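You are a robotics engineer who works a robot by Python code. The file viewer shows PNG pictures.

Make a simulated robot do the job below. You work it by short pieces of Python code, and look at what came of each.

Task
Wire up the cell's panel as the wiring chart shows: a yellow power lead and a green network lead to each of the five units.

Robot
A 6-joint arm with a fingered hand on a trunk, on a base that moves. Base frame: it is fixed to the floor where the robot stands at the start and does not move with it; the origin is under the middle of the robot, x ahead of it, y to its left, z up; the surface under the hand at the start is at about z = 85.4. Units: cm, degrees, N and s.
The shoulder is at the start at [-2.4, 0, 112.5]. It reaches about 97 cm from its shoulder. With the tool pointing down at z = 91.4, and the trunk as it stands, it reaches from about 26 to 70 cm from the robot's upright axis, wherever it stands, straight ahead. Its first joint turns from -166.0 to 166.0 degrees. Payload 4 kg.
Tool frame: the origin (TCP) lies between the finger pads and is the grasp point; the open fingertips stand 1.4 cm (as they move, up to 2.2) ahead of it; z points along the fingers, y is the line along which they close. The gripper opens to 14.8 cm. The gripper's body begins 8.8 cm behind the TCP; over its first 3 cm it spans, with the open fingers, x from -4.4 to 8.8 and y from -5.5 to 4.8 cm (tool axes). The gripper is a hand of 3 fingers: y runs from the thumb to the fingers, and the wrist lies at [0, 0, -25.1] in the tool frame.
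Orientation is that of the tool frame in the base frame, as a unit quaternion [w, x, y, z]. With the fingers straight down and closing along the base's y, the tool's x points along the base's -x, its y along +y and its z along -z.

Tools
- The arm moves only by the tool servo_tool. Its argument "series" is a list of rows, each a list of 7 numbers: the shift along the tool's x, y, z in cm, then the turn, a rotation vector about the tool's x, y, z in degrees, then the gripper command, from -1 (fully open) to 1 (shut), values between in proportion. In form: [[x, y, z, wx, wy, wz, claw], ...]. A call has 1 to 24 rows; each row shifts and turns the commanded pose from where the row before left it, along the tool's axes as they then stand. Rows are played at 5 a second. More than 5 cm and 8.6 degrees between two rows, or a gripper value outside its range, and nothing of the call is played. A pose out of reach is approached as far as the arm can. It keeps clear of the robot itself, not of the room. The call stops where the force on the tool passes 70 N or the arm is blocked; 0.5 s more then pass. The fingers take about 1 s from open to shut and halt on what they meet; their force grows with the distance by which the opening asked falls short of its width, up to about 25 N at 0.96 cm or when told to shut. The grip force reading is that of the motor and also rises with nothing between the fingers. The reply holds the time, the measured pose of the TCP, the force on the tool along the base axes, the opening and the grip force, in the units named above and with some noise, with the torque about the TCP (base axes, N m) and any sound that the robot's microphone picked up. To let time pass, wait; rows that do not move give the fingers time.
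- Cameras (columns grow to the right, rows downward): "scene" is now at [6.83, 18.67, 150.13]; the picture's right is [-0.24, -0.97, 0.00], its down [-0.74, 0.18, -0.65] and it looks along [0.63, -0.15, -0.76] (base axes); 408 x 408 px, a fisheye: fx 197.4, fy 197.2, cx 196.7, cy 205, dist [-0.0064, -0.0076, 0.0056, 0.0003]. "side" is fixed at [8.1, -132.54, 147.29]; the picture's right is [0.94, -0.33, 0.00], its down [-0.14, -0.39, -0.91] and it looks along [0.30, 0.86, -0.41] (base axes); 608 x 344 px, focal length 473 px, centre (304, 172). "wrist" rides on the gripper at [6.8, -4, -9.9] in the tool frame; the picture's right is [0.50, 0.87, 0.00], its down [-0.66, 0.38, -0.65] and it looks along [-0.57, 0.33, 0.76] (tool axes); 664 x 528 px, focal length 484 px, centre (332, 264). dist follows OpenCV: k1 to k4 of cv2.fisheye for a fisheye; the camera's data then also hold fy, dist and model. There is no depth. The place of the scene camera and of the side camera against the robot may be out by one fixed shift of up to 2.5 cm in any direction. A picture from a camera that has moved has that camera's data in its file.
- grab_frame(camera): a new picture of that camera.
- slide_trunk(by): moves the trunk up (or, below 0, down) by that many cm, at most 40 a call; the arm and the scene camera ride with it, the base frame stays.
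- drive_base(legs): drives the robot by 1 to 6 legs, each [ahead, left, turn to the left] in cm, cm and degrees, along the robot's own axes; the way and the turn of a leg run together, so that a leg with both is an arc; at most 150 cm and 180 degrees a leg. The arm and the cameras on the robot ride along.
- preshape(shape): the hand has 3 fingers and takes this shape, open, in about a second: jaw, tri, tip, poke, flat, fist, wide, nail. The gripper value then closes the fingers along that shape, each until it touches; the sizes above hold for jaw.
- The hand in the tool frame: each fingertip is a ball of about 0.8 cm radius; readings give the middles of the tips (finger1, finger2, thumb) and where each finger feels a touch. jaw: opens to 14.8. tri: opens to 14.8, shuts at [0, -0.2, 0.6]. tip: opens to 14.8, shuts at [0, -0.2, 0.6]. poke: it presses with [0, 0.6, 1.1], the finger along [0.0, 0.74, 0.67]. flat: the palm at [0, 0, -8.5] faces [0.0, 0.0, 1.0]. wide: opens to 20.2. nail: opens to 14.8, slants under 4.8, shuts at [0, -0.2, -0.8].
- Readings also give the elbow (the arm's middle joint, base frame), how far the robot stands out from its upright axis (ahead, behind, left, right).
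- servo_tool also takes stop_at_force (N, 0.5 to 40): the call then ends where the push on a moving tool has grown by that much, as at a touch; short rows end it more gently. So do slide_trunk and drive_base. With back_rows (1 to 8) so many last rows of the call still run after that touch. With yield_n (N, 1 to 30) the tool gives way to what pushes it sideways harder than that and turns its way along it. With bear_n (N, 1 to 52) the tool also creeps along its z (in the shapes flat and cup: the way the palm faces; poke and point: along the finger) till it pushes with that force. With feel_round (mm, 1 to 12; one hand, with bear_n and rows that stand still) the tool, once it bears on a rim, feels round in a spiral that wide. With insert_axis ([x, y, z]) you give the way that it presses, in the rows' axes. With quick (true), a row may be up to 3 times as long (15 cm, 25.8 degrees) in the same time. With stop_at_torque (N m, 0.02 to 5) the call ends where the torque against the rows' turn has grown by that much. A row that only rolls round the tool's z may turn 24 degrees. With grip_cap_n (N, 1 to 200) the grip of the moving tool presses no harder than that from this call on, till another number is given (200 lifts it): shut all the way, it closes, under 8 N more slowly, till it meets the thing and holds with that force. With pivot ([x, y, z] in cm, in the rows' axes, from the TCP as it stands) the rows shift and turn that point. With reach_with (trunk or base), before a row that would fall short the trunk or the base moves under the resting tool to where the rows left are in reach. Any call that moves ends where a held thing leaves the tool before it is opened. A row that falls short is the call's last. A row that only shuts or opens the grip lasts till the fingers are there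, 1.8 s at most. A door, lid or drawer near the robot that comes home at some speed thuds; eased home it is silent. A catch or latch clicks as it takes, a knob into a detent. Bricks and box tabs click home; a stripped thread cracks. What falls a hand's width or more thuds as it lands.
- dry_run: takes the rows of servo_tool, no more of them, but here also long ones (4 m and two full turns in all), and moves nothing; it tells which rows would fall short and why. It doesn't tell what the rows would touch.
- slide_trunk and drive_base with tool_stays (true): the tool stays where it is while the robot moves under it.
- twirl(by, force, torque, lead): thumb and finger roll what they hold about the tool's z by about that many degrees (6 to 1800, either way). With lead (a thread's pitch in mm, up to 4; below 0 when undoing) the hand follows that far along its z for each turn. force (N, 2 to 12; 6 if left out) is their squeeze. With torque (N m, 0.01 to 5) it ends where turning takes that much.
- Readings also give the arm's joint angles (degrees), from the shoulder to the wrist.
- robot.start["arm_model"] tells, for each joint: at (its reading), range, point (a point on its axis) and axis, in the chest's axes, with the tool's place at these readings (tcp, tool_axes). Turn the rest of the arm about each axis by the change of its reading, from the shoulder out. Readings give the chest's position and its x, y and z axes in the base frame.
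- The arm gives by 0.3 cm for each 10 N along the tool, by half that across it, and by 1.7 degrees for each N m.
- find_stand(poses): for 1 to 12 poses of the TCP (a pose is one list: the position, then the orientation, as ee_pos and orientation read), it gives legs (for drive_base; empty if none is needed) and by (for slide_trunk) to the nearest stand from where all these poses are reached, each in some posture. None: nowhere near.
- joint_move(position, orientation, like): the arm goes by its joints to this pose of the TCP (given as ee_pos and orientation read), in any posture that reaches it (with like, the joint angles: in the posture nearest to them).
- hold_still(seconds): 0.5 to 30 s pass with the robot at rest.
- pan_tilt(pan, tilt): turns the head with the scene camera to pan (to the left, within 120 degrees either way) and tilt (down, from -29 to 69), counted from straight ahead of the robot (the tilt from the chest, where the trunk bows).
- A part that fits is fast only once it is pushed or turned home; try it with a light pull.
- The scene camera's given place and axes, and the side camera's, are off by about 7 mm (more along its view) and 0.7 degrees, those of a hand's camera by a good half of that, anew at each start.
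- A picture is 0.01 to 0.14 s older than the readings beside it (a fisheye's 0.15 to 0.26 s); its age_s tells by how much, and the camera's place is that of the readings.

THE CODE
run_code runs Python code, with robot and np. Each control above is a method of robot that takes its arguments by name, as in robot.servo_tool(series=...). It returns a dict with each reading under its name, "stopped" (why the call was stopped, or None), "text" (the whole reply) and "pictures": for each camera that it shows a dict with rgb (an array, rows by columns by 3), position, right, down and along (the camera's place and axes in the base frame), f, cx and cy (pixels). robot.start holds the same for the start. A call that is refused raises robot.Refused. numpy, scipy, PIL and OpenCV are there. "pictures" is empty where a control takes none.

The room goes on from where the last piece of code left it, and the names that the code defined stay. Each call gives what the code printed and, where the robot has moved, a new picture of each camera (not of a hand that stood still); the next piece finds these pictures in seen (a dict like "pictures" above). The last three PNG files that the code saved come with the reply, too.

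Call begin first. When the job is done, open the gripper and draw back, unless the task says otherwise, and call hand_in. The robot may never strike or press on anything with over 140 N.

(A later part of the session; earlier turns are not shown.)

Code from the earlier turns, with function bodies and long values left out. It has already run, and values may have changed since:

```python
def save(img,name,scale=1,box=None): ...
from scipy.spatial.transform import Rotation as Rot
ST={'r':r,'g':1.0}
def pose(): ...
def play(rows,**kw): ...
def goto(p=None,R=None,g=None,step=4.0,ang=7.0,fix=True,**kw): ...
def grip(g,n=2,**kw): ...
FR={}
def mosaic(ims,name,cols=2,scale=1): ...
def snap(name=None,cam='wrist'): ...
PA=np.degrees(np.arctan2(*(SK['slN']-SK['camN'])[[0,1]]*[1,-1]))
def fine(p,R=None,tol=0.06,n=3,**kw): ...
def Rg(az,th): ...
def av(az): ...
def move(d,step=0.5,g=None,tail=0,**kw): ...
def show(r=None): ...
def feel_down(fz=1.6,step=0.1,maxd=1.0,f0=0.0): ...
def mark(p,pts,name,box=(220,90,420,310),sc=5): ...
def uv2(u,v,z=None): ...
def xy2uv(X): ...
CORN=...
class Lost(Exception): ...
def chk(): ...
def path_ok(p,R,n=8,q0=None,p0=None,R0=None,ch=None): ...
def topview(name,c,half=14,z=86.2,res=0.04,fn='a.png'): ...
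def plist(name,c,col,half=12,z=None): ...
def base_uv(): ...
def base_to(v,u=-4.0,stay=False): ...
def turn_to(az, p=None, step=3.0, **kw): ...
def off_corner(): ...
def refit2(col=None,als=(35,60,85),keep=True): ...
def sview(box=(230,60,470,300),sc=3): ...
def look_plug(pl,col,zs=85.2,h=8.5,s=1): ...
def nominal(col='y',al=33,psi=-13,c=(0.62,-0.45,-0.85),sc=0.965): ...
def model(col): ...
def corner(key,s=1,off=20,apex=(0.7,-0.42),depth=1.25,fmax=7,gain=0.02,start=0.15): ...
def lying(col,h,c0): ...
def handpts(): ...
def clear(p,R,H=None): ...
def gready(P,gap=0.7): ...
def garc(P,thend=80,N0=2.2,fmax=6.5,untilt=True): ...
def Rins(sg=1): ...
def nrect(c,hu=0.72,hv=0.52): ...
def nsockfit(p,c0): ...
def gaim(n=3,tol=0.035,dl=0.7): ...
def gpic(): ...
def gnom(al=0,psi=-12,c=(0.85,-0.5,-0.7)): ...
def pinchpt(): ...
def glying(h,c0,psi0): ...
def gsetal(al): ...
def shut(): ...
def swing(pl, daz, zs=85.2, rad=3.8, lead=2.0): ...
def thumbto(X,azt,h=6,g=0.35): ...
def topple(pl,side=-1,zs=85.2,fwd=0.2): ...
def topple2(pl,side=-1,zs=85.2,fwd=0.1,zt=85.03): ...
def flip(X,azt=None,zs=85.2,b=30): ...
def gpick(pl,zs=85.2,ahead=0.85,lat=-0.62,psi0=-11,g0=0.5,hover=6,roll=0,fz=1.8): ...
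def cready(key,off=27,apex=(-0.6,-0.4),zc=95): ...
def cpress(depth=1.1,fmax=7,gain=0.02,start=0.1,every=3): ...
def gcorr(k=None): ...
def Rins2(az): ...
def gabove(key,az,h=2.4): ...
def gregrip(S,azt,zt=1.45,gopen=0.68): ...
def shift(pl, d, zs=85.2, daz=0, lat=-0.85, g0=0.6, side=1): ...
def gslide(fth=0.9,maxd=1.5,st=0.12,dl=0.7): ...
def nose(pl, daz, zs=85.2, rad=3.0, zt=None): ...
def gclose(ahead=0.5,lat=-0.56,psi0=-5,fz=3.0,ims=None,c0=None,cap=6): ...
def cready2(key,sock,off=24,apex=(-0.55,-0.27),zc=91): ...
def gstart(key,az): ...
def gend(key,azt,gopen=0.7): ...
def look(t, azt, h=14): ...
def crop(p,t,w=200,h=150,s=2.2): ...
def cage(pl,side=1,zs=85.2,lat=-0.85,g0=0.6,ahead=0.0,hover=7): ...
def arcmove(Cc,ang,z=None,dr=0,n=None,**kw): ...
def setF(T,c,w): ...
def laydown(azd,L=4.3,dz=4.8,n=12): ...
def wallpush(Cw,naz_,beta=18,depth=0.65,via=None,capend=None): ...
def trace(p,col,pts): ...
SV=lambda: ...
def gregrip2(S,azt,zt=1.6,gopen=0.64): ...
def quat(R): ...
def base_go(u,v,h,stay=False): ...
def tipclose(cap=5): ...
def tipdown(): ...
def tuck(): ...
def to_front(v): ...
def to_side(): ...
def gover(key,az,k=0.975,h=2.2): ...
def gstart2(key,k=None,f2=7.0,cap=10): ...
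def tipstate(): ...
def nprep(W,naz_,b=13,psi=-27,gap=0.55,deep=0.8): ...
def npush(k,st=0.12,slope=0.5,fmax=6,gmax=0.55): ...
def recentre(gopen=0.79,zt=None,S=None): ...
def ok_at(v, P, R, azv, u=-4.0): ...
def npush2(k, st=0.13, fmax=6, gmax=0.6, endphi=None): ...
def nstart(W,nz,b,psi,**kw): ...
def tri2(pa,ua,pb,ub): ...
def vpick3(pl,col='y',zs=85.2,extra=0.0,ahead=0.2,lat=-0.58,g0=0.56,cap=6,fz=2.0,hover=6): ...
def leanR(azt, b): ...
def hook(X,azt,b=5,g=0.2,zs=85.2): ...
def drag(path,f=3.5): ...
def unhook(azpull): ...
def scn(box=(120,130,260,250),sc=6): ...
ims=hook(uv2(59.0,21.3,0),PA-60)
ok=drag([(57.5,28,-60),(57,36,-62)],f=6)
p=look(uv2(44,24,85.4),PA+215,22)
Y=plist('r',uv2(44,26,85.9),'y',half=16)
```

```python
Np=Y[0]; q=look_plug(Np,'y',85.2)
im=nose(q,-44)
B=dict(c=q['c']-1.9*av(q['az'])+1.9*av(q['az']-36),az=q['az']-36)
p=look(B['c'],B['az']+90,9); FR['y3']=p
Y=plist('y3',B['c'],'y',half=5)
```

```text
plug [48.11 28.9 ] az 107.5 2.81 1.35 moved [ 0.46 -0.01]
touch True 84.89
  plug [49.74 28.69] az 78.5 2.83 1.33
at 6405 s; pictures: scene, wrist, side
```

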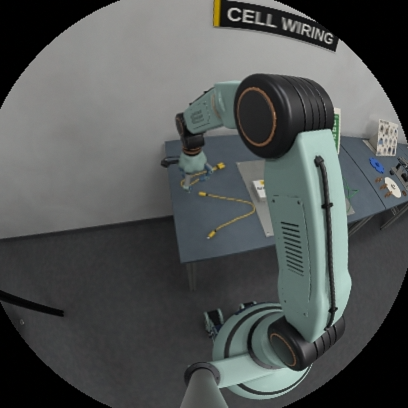

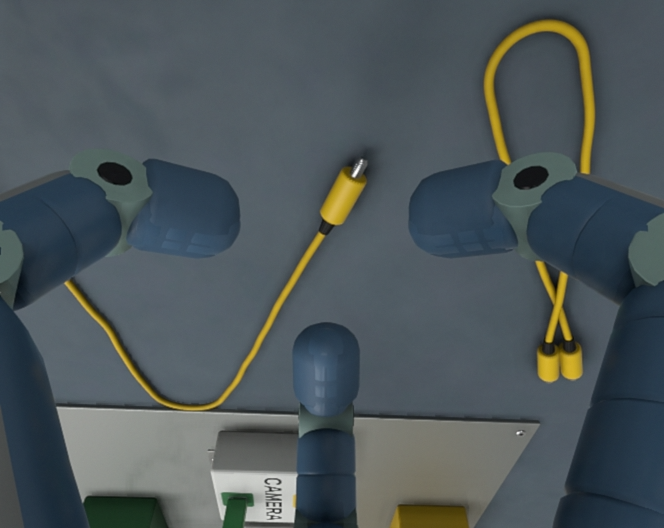

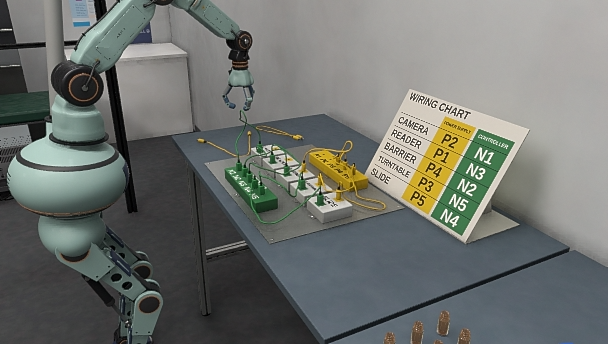

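```python
import inspect
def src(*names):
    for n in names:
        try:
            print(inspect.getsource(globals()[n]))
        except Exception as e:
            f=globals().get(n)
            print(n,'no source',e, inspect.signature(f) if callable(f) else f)
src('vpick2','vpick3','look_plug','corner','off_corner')
```

```text
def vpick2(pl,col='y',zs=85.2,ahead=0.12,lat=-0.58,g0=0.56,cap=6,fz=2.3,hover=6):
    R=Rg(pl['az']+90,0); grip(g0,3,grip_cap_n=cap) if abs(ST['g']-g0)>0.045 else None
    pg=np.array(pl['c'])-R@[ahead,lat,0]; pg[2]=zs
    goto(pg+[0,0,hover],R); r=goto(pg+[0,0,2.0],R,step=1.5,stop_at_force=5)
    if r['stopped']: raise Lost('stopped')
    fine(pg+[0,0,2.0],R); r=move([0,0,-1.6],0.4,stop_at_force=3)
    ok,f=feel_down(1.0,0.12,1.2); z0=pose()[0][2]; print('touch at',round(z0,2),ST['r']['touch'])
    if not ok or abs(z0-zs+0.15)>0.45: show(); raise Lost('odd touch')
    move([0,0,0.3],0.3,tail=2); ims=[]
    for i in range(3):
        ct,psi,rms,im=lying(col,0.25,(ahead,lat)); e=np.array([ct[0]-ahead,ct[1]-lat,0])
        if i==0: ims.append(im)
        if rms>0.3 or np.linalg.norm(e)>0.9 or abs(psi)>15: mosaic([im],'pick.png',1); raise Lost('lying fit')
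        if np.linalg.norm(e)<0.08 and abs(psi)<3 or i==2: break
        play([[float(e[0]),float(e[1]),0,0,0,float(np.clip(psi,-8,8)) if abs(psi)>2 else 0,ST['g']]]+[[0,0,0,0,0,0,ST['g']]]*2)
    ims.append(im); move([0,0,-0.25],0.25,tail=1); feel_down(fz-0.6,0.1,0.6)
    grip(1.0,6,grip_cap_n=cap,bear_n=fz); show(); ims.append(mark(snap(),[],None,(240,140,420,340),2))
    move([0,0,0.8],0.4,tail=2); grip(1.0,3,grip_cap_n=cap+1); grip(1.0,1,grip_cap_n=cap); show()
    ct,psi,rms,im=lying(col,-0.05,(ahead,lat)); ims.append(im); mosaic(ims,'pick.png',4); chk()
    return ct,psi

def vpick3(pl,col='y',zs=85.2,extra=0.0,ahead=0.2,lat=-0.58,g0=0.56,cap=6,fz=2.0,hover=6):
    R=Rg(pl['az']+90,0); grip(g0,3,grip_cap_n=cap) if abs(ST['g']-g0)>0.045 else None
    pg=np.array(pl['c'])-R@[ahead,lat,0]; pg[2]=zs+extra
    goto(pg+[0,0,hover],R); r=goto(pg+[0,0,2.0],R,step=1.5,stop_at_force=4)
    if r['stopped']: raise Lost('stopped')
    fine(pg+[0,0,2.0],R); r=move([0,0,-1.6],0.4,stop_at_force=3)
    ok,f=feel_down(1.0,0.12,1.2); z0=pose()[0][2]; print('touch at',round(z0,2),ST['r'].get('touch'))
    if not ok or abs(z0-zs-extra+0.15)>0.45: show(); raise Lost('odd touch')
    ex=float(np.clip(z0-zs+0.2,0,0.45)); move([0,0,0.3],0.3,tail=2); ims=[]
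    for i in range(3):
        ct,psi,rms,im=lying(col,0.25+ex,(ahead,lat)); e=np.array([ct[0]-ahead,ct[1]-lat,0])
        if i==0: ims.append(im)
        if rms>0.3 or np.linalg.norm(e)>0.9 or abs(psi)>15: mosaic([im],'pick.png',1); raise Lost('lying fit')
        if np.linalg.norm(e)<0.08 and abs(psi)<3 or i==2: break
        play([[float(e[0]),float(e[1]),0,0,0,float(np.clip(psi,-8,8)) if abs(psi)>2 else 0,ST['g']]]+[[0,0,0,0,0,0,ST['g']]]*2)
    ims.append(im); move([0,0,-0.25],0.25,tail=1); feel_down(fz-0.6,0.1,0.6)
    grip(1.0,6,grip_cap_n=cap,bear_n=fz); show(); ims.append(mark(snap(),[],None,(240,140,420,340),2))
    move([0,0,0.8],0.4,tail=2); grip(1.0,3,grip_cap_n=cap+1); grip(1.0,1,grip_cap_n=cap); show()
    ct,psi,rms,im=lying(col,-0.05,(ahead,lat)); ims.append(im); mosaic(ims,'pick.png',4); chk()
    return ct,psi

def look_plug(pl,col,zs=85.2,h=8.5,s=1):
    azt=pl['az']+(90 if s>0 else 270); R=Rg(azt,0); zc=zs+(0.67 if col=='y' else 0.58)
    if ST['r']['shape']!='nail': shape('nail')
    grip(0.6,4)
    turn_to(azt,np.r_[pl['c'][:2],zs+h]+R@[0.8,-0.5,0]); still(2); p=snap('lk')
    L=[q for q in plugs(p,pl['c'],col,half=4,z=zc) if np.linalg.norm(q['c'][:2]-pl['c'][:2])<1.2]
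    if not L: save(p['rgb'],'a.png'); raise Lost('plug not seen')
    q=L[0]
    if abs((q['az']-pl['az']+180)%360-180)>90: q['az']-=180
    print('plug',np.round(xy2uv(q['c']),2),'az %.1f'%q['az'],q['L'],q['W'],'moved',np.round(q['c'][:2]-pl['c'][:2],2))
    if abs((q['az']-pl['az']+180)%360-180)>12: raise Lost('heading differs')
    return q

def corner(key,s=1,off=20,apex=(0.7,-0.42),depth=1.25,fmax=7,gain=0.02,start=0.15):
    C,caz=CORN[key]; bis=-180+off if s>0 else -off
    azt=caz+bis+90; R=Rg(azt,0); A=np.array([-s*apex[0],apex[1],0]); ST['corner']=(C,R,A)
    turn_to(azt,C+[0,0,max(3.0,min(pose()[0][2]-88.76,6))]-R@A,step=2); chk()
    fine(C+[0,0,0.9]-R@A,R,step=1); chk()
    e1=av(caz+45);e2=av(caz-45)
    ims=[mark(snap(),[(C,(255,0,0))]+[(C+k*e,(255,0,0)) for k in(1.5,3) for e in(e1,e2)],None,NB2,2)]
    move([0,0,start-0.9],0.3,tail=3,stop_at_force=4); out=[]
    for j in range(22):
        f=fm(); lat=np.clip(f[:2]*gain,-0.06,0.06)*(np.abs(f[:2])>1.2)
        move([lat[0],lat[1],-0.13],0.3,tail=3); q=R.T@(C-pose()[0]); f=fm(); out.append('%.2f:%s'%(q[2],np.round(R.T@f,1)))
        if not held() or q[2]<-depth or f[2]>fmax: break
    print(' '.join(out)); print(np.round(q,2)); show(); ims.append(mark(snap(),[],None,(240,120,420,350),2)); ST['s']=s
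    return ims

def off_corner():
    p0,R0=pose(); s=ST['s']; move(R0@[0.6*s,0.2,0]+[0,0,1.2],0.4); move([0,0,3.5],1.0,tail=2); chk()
at 6405 s; pictures: none, as the robot has not moved
```

```python
show(); print(base_uv(), Y[0])
q=look_plug(Y[0],'y',85.2)
save(snap()['rgb'],'a.png')
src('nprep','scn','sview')
```

```text
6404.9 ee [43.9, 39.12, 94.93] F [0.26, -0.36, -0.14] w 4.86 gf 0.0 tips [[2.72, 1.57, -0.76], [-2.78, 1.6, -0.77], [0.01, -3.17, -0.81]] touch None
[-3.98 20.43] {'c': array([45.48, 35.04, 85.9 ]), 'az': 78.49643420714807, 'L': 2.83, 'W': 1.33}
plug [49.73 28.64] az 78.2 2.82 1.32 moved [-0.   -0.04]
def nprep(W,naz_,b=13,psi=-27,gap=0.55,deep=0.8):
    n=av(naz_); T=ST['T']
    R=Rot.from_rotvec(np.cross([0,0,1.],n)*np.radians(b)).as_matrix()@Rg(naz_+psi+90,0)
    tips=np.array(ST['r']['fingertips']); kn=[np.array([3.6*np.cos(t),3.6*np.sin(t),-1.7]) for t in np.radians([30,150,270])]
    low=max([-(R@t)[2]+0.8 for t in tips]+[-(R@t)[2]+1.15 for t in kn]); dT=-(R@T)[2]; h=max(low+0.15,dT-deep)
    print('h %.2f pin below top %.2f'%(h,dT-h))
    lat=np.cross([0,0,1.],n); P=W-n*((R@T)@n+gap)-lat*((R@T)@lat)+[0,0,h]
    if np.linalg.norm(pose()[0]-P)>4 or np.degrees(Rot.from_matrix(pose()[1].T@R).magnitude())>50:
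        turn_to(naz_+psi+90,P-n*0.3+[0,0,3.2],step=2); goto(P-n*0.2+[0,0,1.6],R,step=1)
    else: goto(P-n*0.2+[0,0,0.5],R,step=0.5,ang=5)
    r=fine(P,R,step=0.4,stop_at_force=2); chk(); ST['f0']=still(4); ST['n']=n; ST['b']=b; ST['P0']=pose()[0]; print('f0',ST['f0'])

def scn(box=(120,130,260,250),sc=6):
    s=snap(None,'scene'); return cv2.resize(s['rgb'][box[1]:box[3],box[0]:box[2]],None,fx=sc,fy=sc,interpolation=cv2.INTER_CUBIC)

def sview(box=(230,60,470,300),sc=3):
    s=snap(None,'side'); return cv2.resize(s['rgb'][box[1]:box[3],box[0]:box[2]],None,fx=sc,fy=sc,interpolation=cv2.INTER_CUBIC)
at 6408 s; pictures: scene, wrist, side, a.png
```

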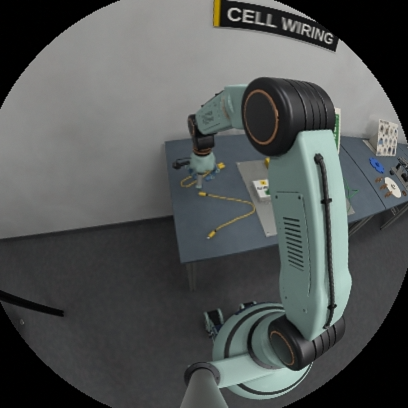

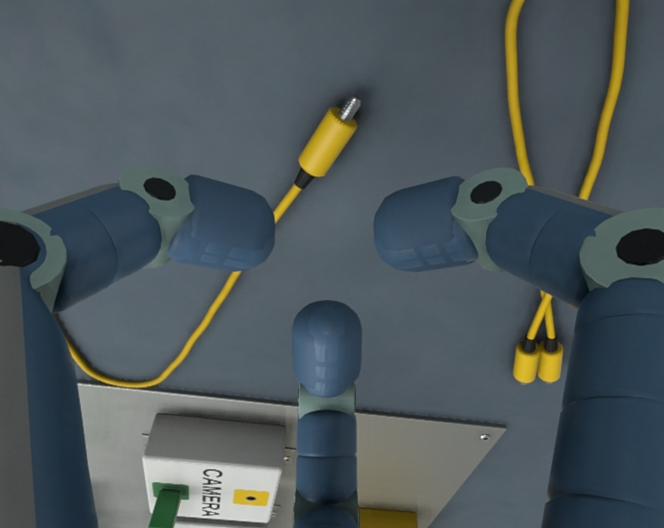

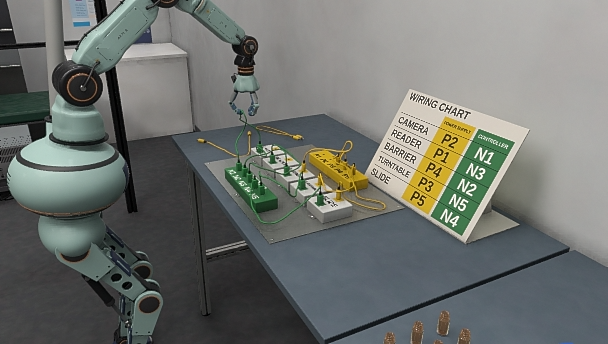

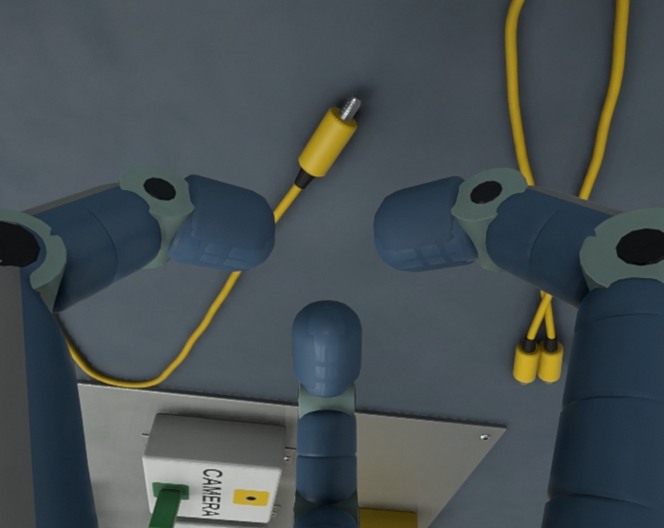

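```python
def vpick4(pl,col='y',zs=85.2,up=0.22,ahead=0.25,lat=-0.58,g0=0.56,cap=6,hover=6):
    R=Rg(pl['az']+90,0); grip(g0,3,grip_cap_n=cap) if abs(ST['g']-g0)>0.045 else None
    pg=np.array(pl['c'])-R@[ahead,lat,0]; pg[2]=zs
    goto(pg+[0,0,hover],R); r=goto(pg+[0,0,2.0],R,step=1.5,stop_at_force=4)
    if r['stopped']: raise Lost('stopped')
    fine(pg+[0,0,2.0],R); r=move([0,0,-1.6],0.4,stop_at_force=3)
    ok,f=feel_down(1.0,0.12,1.2); z0=pose()[0][2]; print('touch at',round(z0,2),ST['r'].get('touch'))
    if not ok or abs(z0-zs+0.15)>0.45: show(); raise Lost('odd touch')
    move([0,0,0.3],0.3,tail=2); ims=[]
    for i in range(3):
        ct,psi,rms,im=lying(col,0.25,(ahead,lat)); e=np.array([ct[0]-ahead,ct[1]-lat,0])
        if i==0: ims.append(im)
        if rms>0.3 or np.linalg.norm(e)>0.9 or abs(psi)>15: mosaic([im],'pick.png',1); raise Lost('lying fit')
        if np.linalg.norm(e)<0.08 and abs(psi)<3 or i==2: break
        play([[float(e[0]),float(e[1]),0,0,0,float(np.clip(psi,-8,8)) if abs(psi)>2 else 0,ST['g']]]+[[0,0,0,0,0,0,ST['g']]]*2)
    ims.append(im); move([0,0,z0+up-pose()[0][2]],0.25,tail=2); show()
    grip(1.0,6,grip_cap_n=cap); show(); ims.append(mark(snap(),[],None,(240,140,420,340),2))
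    move([0,0,0.8],0.4,tail=2); grip(1.0,3,grip_cap_n=cap+1); grip(1.0,1,grip_cap_n=cap); show()
    ct,psi,rms,im=lying(col,-0.05+up,(ahead,lat)); ims.append(im); mosaic(ims,'pick.png',4); chk()
    return ct,psi
print(vpick4(q))
```

```text
goto err 0.30818257849142694 0.37865701948150093
touch at 85.07 [[1.51, 1.14, -0.03], None, [-0.08, -2.27, 0.06]]
lying c [ 0.53 -0.62 -0.44] psi 1.8 k 0.950 rms 0.19
lying c [ 0.28 -0.59 -0.44] psi 1.9 k 0.957 rms 0.20
6421.5 ee [45.94, 34.85, 85.28] F [0.22, 0.11, -0.16] w 2.97 gf 0.1 tips [[2.05, 1.1, -0.81], [-2.01, 1.19, -0.77], [0.01, -2.33, -0.78]] touch None
6423.3 ee [45.94, 34.85, 85.29] F [0.06, 0.05, 0.15] w 1.41 gf 5.0 tips [[1.07, 0.7, -0.94], [-1.16, 0.75, -0.89], [-0.03, -1.6, -0.83]] touch [[0.77, 0.05, -0.31], [-0.8, 0.12, -0.51], [0.09, -1.13, -0.66]]
6425.2 ee [45.84, 34.8, 86.04] F [-0.04, 0.01, -0.58] w 1.37 gf 6.0 tips [[1.07, 0.7, -0.94], [-1.16, 0.75, -0.89], [-0.03, -1.6, -0.83]] touch [[0.81, 0.21, -0.33], [-0.75, 0.11, -0.46], [0.05, -1.12, -0.47]]
lying c [ 0.55 -0.55 -0.52] psi -7.1 k 0.934 rms 0.25
(array([ 0.55, -0.55, -0.52]), np.float64(-7.051204240879701))
at 6425 s; pictures: scene, wrist, side, pick.png
```

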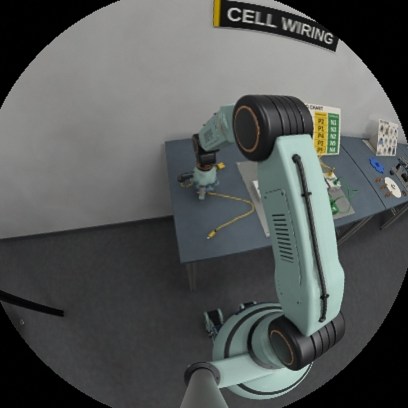

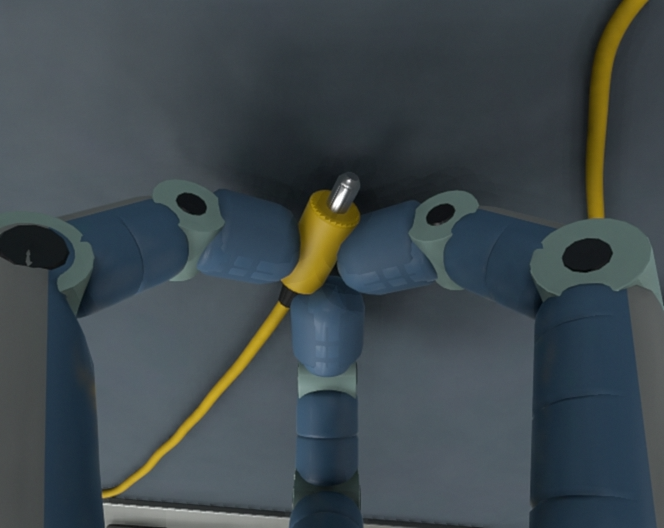

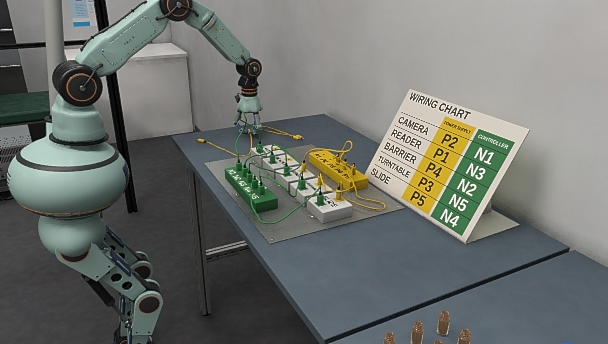

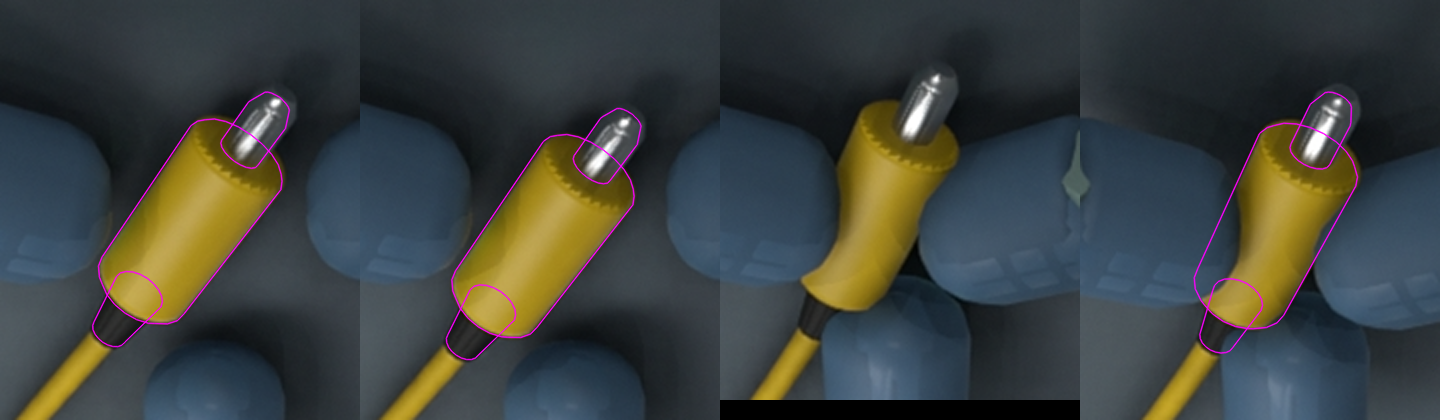

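```python
move([0,0,4.5],1.0,tail=1); chk()
base_to(6,stay=True); chk()
turn_to(PA+160,uv2(54,17,91),step=1.5); chk(); show()
save(snap()['rgb'],'a.png'); save(sview((180,90,400,230),4),'b.png')
```

```text
base None [-4.16  5.96] 7.8 [45.96, 34.79, 90.56]
6432.7 ee [51.34, 24.23, 91.16] F [0.2, 0.6, -0.9] w 1.33 gf 5.8 tips [[1.07, 0.7, -0.94], [-1.07, 0.54, -0.92], [-0.03, -1.6, -0.83]] touch [[0.76, 0.02, -0.33], [-0.84, -0.05, -0.44], [0.09, -1.11, -0.56]]
at 6433 s; pictures: scene, wrist, side, a.png, b.png
```

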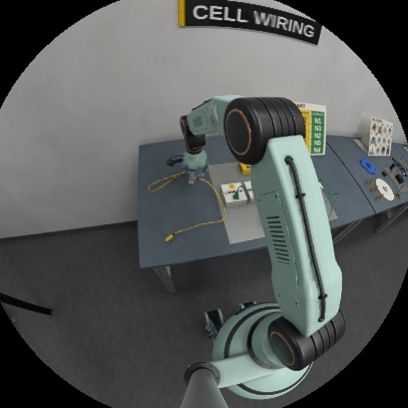

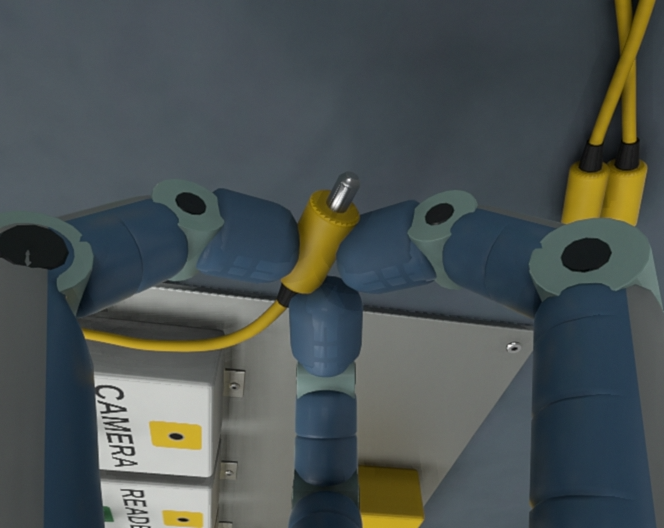

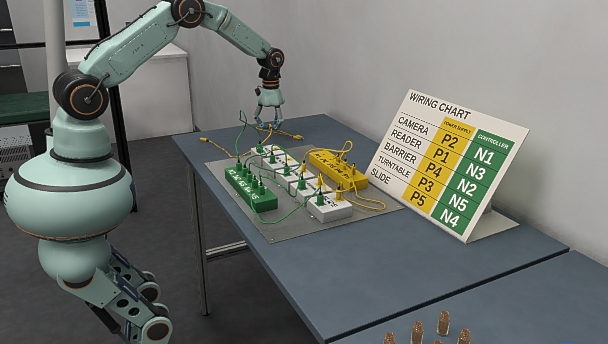

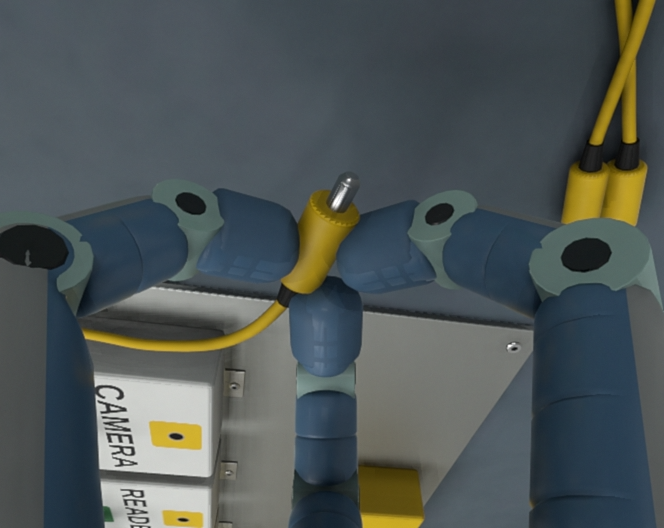

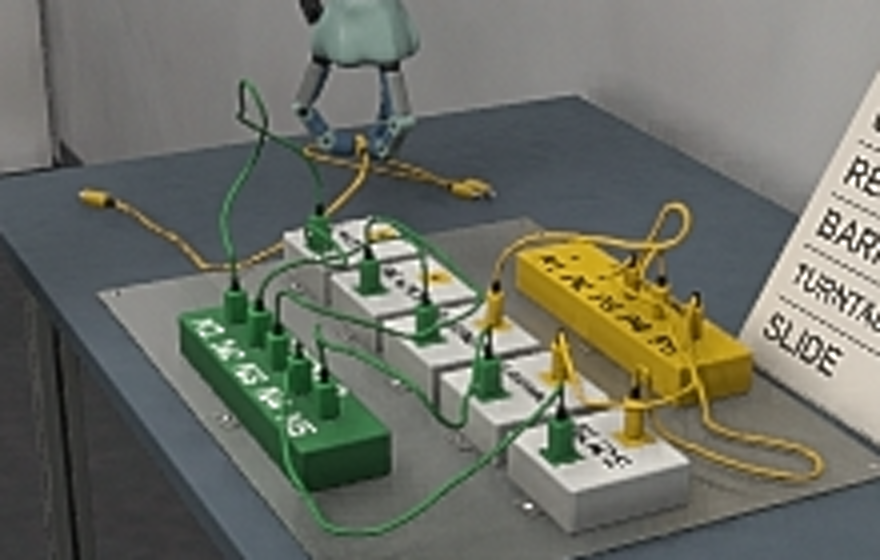

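```python
turn_to(PA+155,uv2(52.5,8.5,92),step=1.5); chk(); show()
save(sview((180,90,400,230),4),'b.png'); save(scn((120,130,280,260),5),'c.png')
```

```text
goto err 0.36108734977319873 0.34322968526698955
6434.3 ee [50.67, 15.29, 91.75] F [2.0, 0.2, 0.2] w 1.33 gf 6.4 tips [[1.07, 0.7, -0.94], [-1.07, 0.54, -0.92], [-0.03, -1.6, -0.83]] touch [[0.79, 0.03, -0.24], [-0.83, 0.01, -0.45], [0.02, -1.08, -0.56]]
at 6434 s; pictures: scene, wrist, side, b.png, c.png
```

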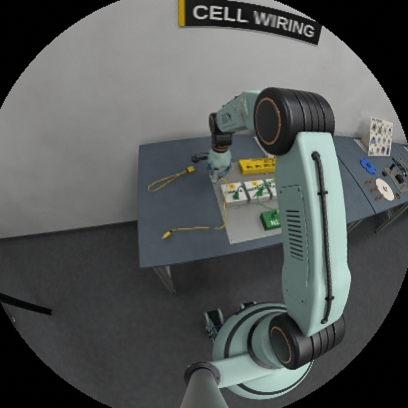

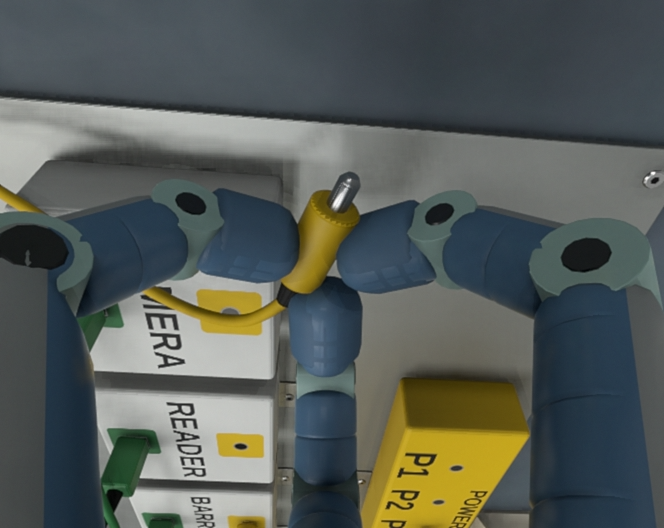

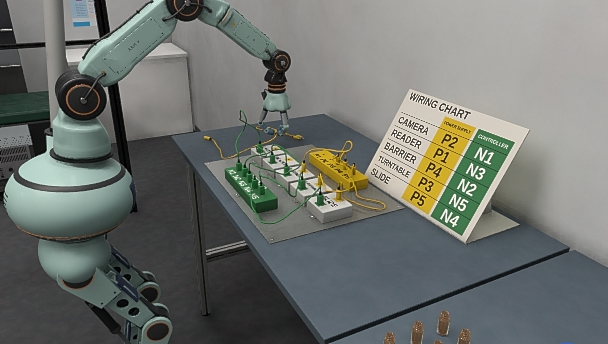

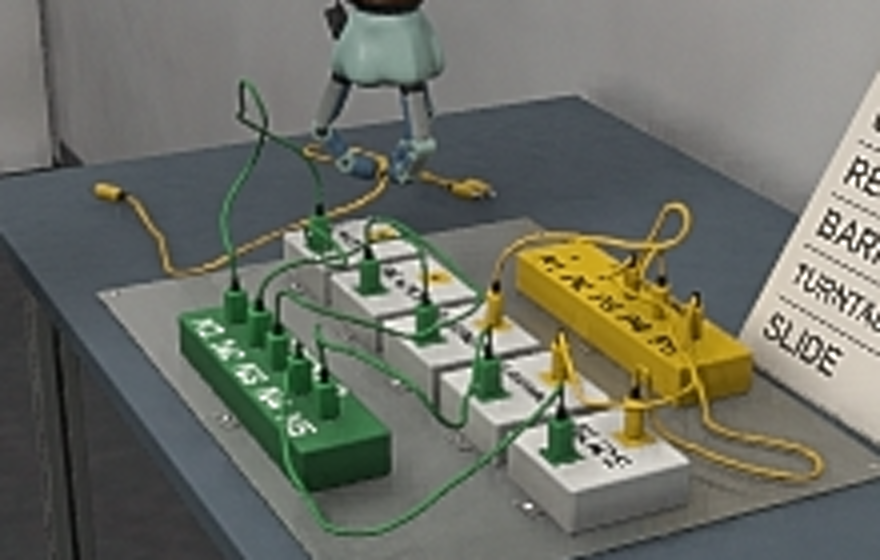

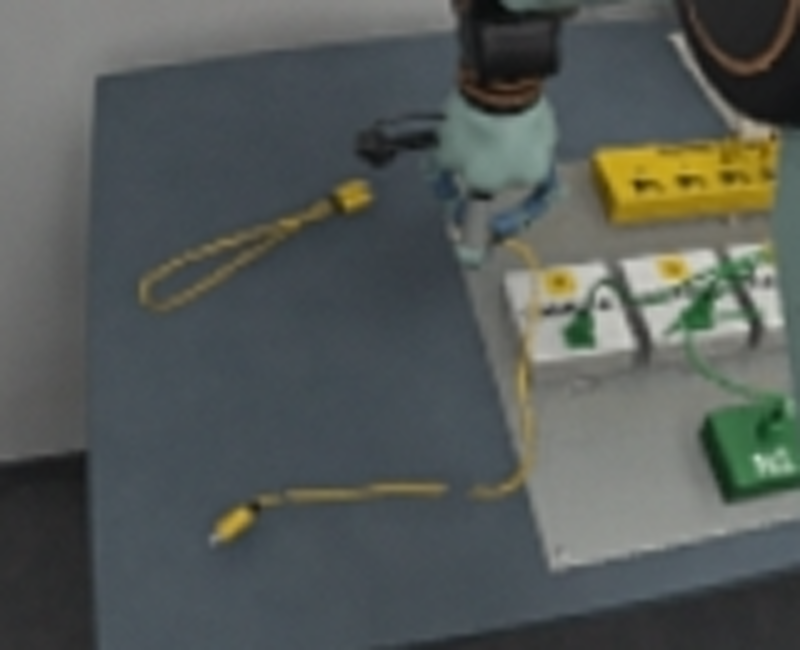

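```python
grip(1.0,2,grip_cap_n=4.5)
ims=corner('LR',s=1,off=20,apex=(0.78,-0.42),depth=1.1,start=0.55,fmax=11)
mosaic(ims,'a.png',2)
```

```text
0.49:[-0.  -0.1  0. ] 0.22:[ 0.1 -0.5 -0. ] 0.17:[ 0.6  0.4 -1.5] 0.14:[ 1.5  0.  -3.4] 0.12:[ 1.2  1.4 -4.2] 0.05:[ 0.9  0.3 -6.3] 0.02:[ 0.5  0.7 -7. ] -0.21:[ 2.4  0.6 -6.4] -0.26:[ 0.9  2.  -6.1] -0.30:[ 1.3  1.8 -6.5] -0.54:[ 1.4  1.8 -7.6] -0.83:[ 1.5  1.8 -1. ] -1.05:[ 0.7  1.7 -1.2] -1.17:[ 0.5  0.9 -1.7]
[-1.13 -0.7  -1.17]
6452.1 ee [50.44, 14.41, 87.59] F [1.0, 0.19, 1.69] w 1.45 gf 4.0 tips [[1.07, 0.7, -0.94], [-0.97, 0.81, -1.11], [-0.01, -1.67, -0.98]] touch [[0.73, 0.1, -0.32], [-0.94, 0.17, -0.94], [0.03, -1.12, -0.78]]
at 6452 s; pictures: scene, wrist, side, a.png
```

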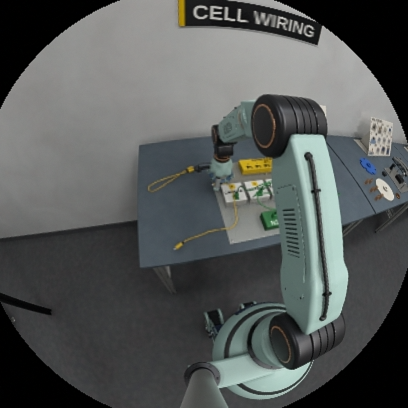

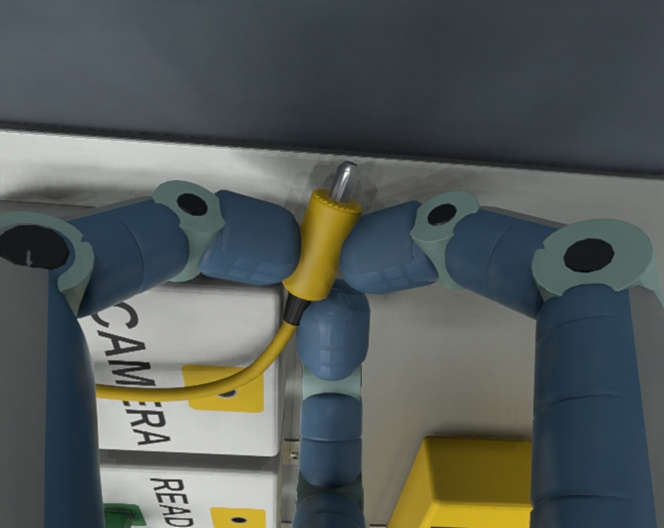

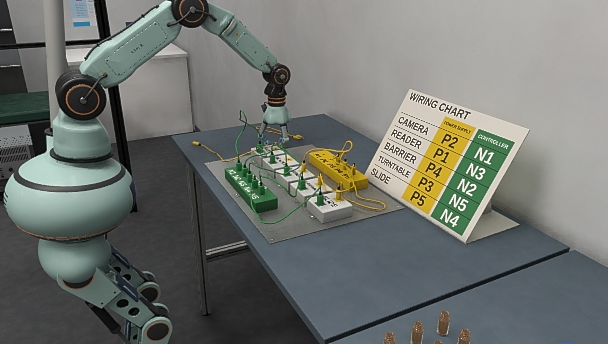

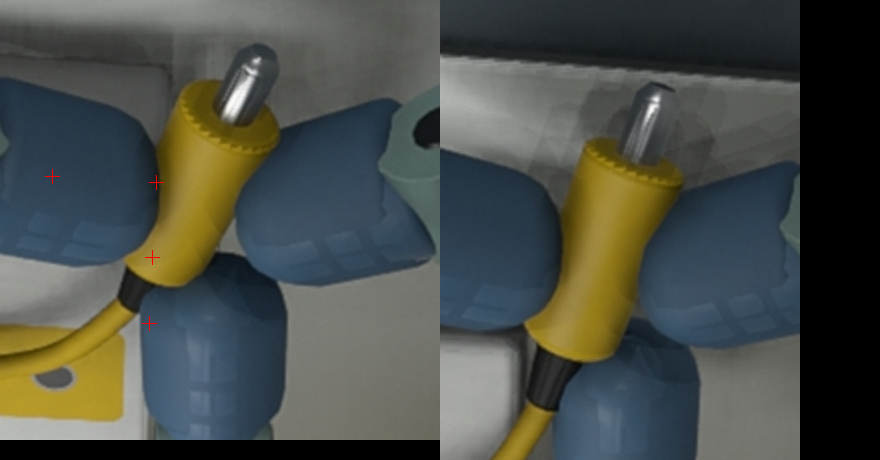

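```python
grip(1.0,2,grip_cap_n=6); off_corner(); show()
i1=nominal(psi=-13,al=35,c=(0.68,-0.3,-0.3)); i2=refit2(als=(35,))
mosaic([i1,i2],'a.png',2)
try: tipstate()
except Exception as e: print(e)
```

```text
6455.1 ee [50.71, 14.75, 92.37] F [0.12, 0.57, -0.04] w 1.37 gf 6.4 tips [[0.76, 0.67, -0.82], [-0.95, 0.8, -1.1], [-0.01, -1.67, -0.98]] touch [[0.6, 0.12, -0.63], [-0.8, 0.11, -0.85], [0.13, -1.02, -0.8]]
alpha 17 psi -7 rms 0.25 k 0.934 T [ 2.77 -0.78 -0.2 ] c [ 0.8  -0.53 -0.8 ] gcen [-0.18 -0.32]
at 6455 s; pictures: scene, wrist, side, a.png
```

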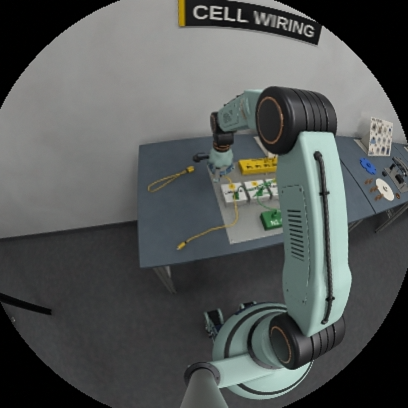

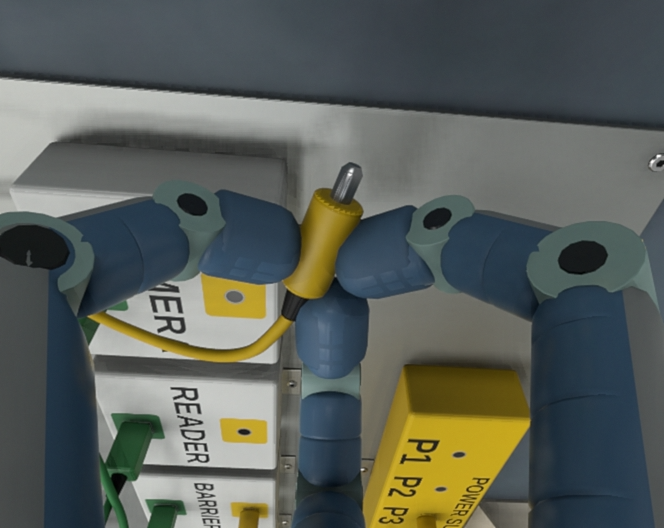

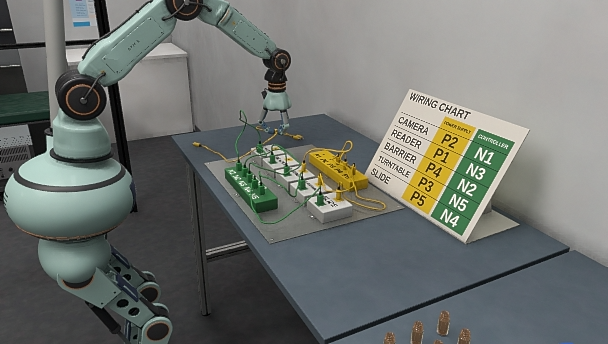

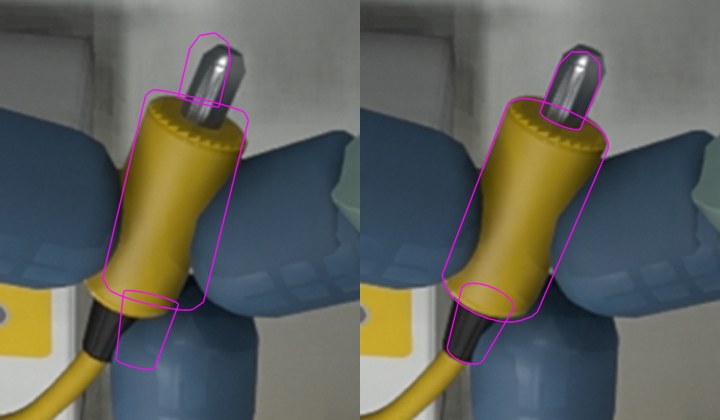

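```python
C,caz=CORN['LR']; print(xy2uv(C),caz,model('y')['L'],{k:(v if np.isscalar(v) else np.shape(v)) for k,v in model('y').items()})
e1=av(caz+45);e2=av(caz-45)
im=mark(snap(),[(C,(255,0,0))]+[(C+k*e,(255,0,0)) for k in(1.5,3,4.5,6,8) for e in(e1,e2)],None,(0,120,420,480),3)
save(im,'a.png')
```

```text
[50.8   6.85] -127.3586618888365 2.225 {'body': (80, 3), 'rel': (40, 3), 'tip': (80, 3), 'L': 2.225}
at 6455 s; pictures: a.png
```

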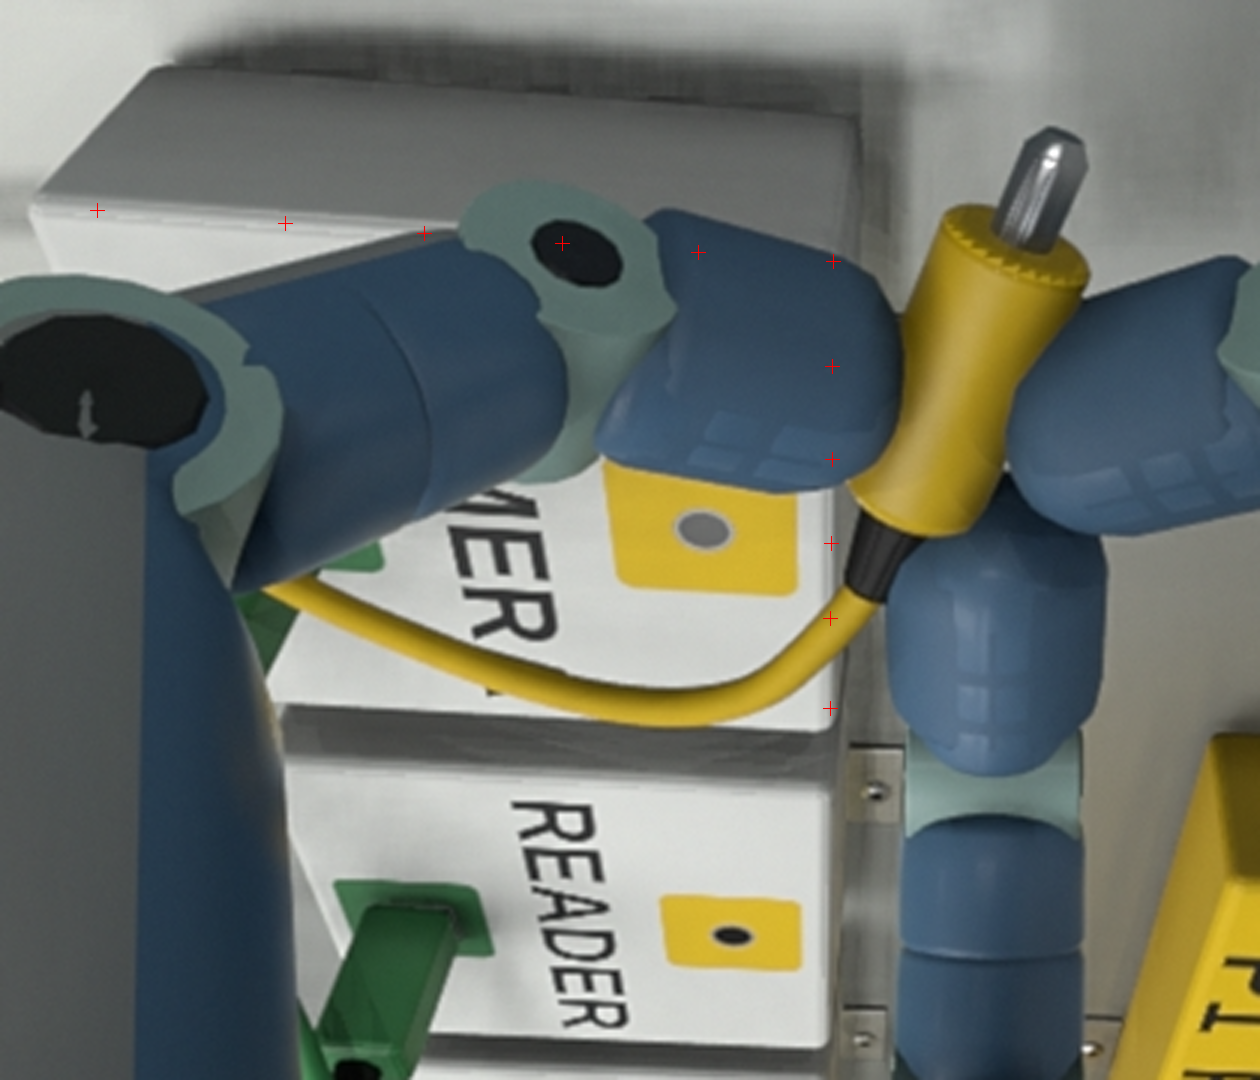

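```python
base_to(-2,u=-3.0,stay=True); chk()
nz=PA; W=uv2(57.5,-7.5,88.76)
turn_to(PA+115,uv2(54,1,92.3),step=1.5); chk()
turn_to(nz+70,W-av(nz)*3.2+[0,0,3.8],step=1.5); chk(); show()
n=av(nz)
for b in (20,27,33):
    R=Rot.from_rotvec(np.cross([0,0,1.],n)*np.radians(b)).as_matrix()@Rg(nz-20+90,0)
    print(b,path_ok(W-n*3.2+[0,0,1.0],R)[0],path_ok(W-n*0.5+[0,0,1.0],R)[0],clear(W-n*3.2+[0,0,1.0],R),clear(W-n*1+[0,0,1.5],R))
save(refit2(als=(20,35)),'a.png'); save(sview((180,90,400,230),4),'b.png')
```

```text
base None [-2.74 -1.88] 7.3 [50.75, 14.98, 92.22]
6461.1 ee [54.8, -0.23, 92.43] F [-0.4, 0.1, -0.1] w 1.19 gf 5.8 tips [[0.76, 0.67, -0.82], [-0.96, 0.7, -0.98], [0.01, -1.58, -0.84]] touch [[0.67, 0.03, -0.66], [-0.74, 0.1, -0.71], [0.13, -1.0, -0.65]]
20 30.33574099087724 21.47501075526843 (np.float64(0.8588554099685095), 'sup3') (np.float64(1.2410753453042873), 'sup3')
27 14.973284205512101 -1 (np.float64(0.5330808595354741), 'sup3') (np.float64(0.9270474674750546), 'sup3')
33 -1 -1 (np.float64(0.25922498039334774), 'sup3') (np.float64(0.6508525252551096), 'sup3')
alpha 18 psi -7 rms 0.25 k 0.944 T [ 2.8  -0.76 -0.05] c [ 0.82 -0.54 -0.71] gcen [-0.12 -0.29]
at 6462 s; pictures: scene, wrist, side, a.png, b.png
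```

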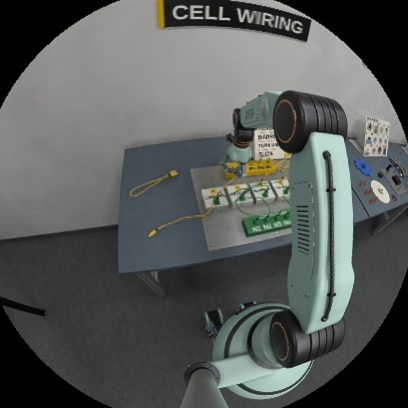

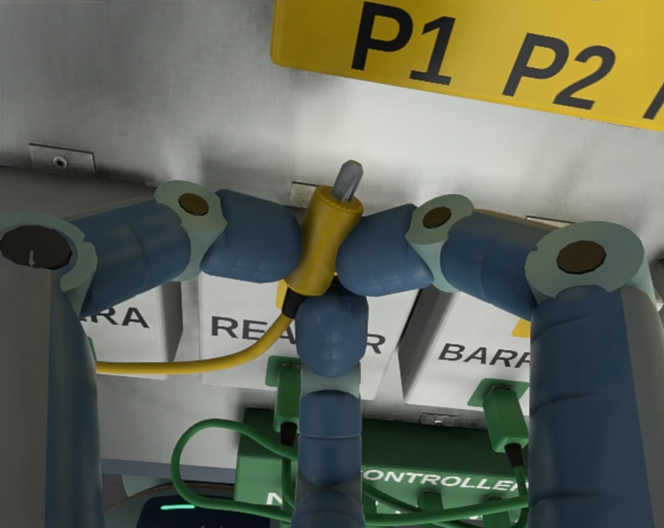

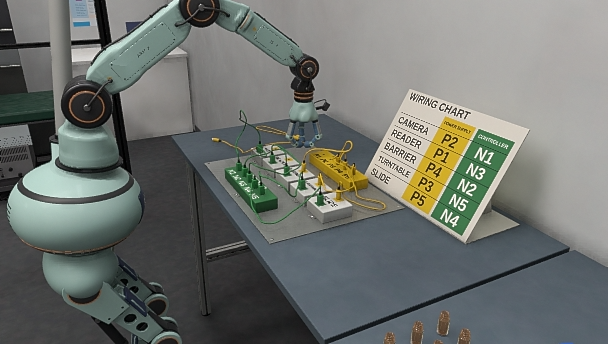

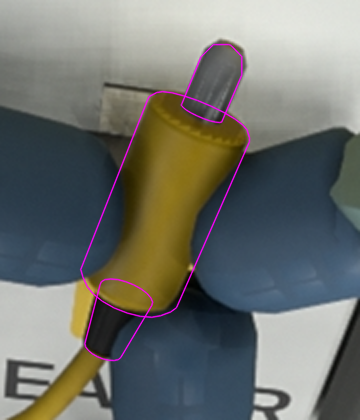

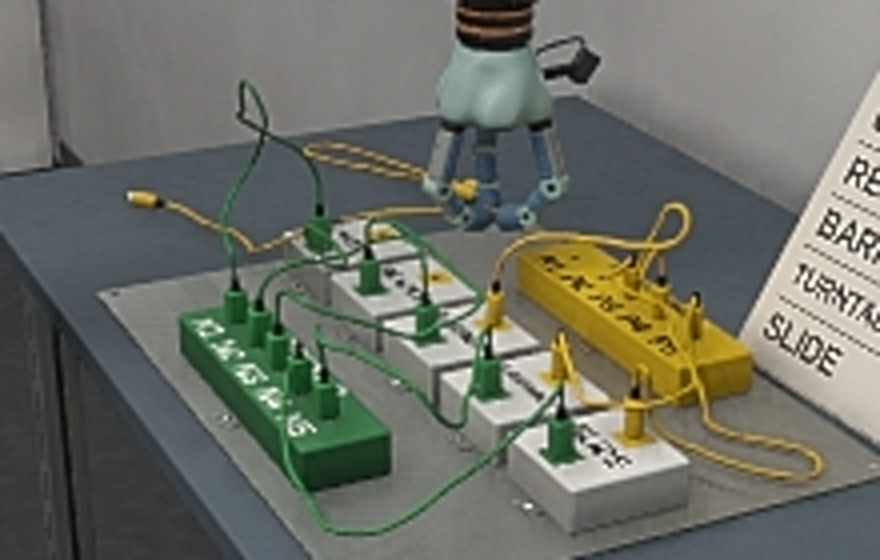

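```python
print({k:v for k,v in ST['r'].items() if 'out' in k or 'stands' in k})
R=Rot.from_rotvec(np.cross([0,0,1.],n)*np.radians(23)).as_matrix()@Rg(nz-20+90,0); print(path_ok(W-n*0.8+[0,0,1.5],R)[0])
grip(0.9,3,grip_cap_n=6); show()
i0=refit2(als=(20,))
i1=nstart(W,nz,23,-17,gap=0.5,deep=0.8); show()
mosaic([i0,i1],'a.png',2)
```

```text
{"joints allow a turn about the tool's z of": [60.0, -270.0], 'stands out': [68.0, 27.7, 34.5, 26.0]}
12.537986473529642
6462.3 ee [54.79, -0.2, 92.43] F [0.08, 0.04, -0.39] w 1.19 gf 5.9 tips [[0.76, 0.67, -0.82], [-0.96, 0.7, -0.98], [0.01, -1.58, -0.84]] touch [[0.74, 0.08, -0.57], [-0.74, 0.11, -0.72], [0.12, -0.99, -0.69]]
alpha 18 psi -7 rms 0.26 k 0.946 T [ 2.78 -0.76 -0.02] c [ 0.8  -0.53 -0.69] gcen [-0.12 -0.29]
h 0.69 pin below top 0.41
f0 [-0.2   0.18  0.21]
{'sc': None, 'off': np.float64(1.9239755879793523), 'L': np.float64(2.535295718368001), 'phi': np.float64(49.365226332893165)}
6466.9 ee [54.75, -0.14, 89.47] F [-0.2, 0.18, 0.21] w 1.25 gf 6.1 tips [[0.76, 0.67, -0.82], [-0.91, 0.77, -0.97], [-0.01, -1.45, -0.92]] touch [[0.71, 0.07, -0.68], [-0.86, 0.22, -0.76], [0.04, -1.0, -0.83]]
at 6467 s; pictures: scene, wrist, side, a.png
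```

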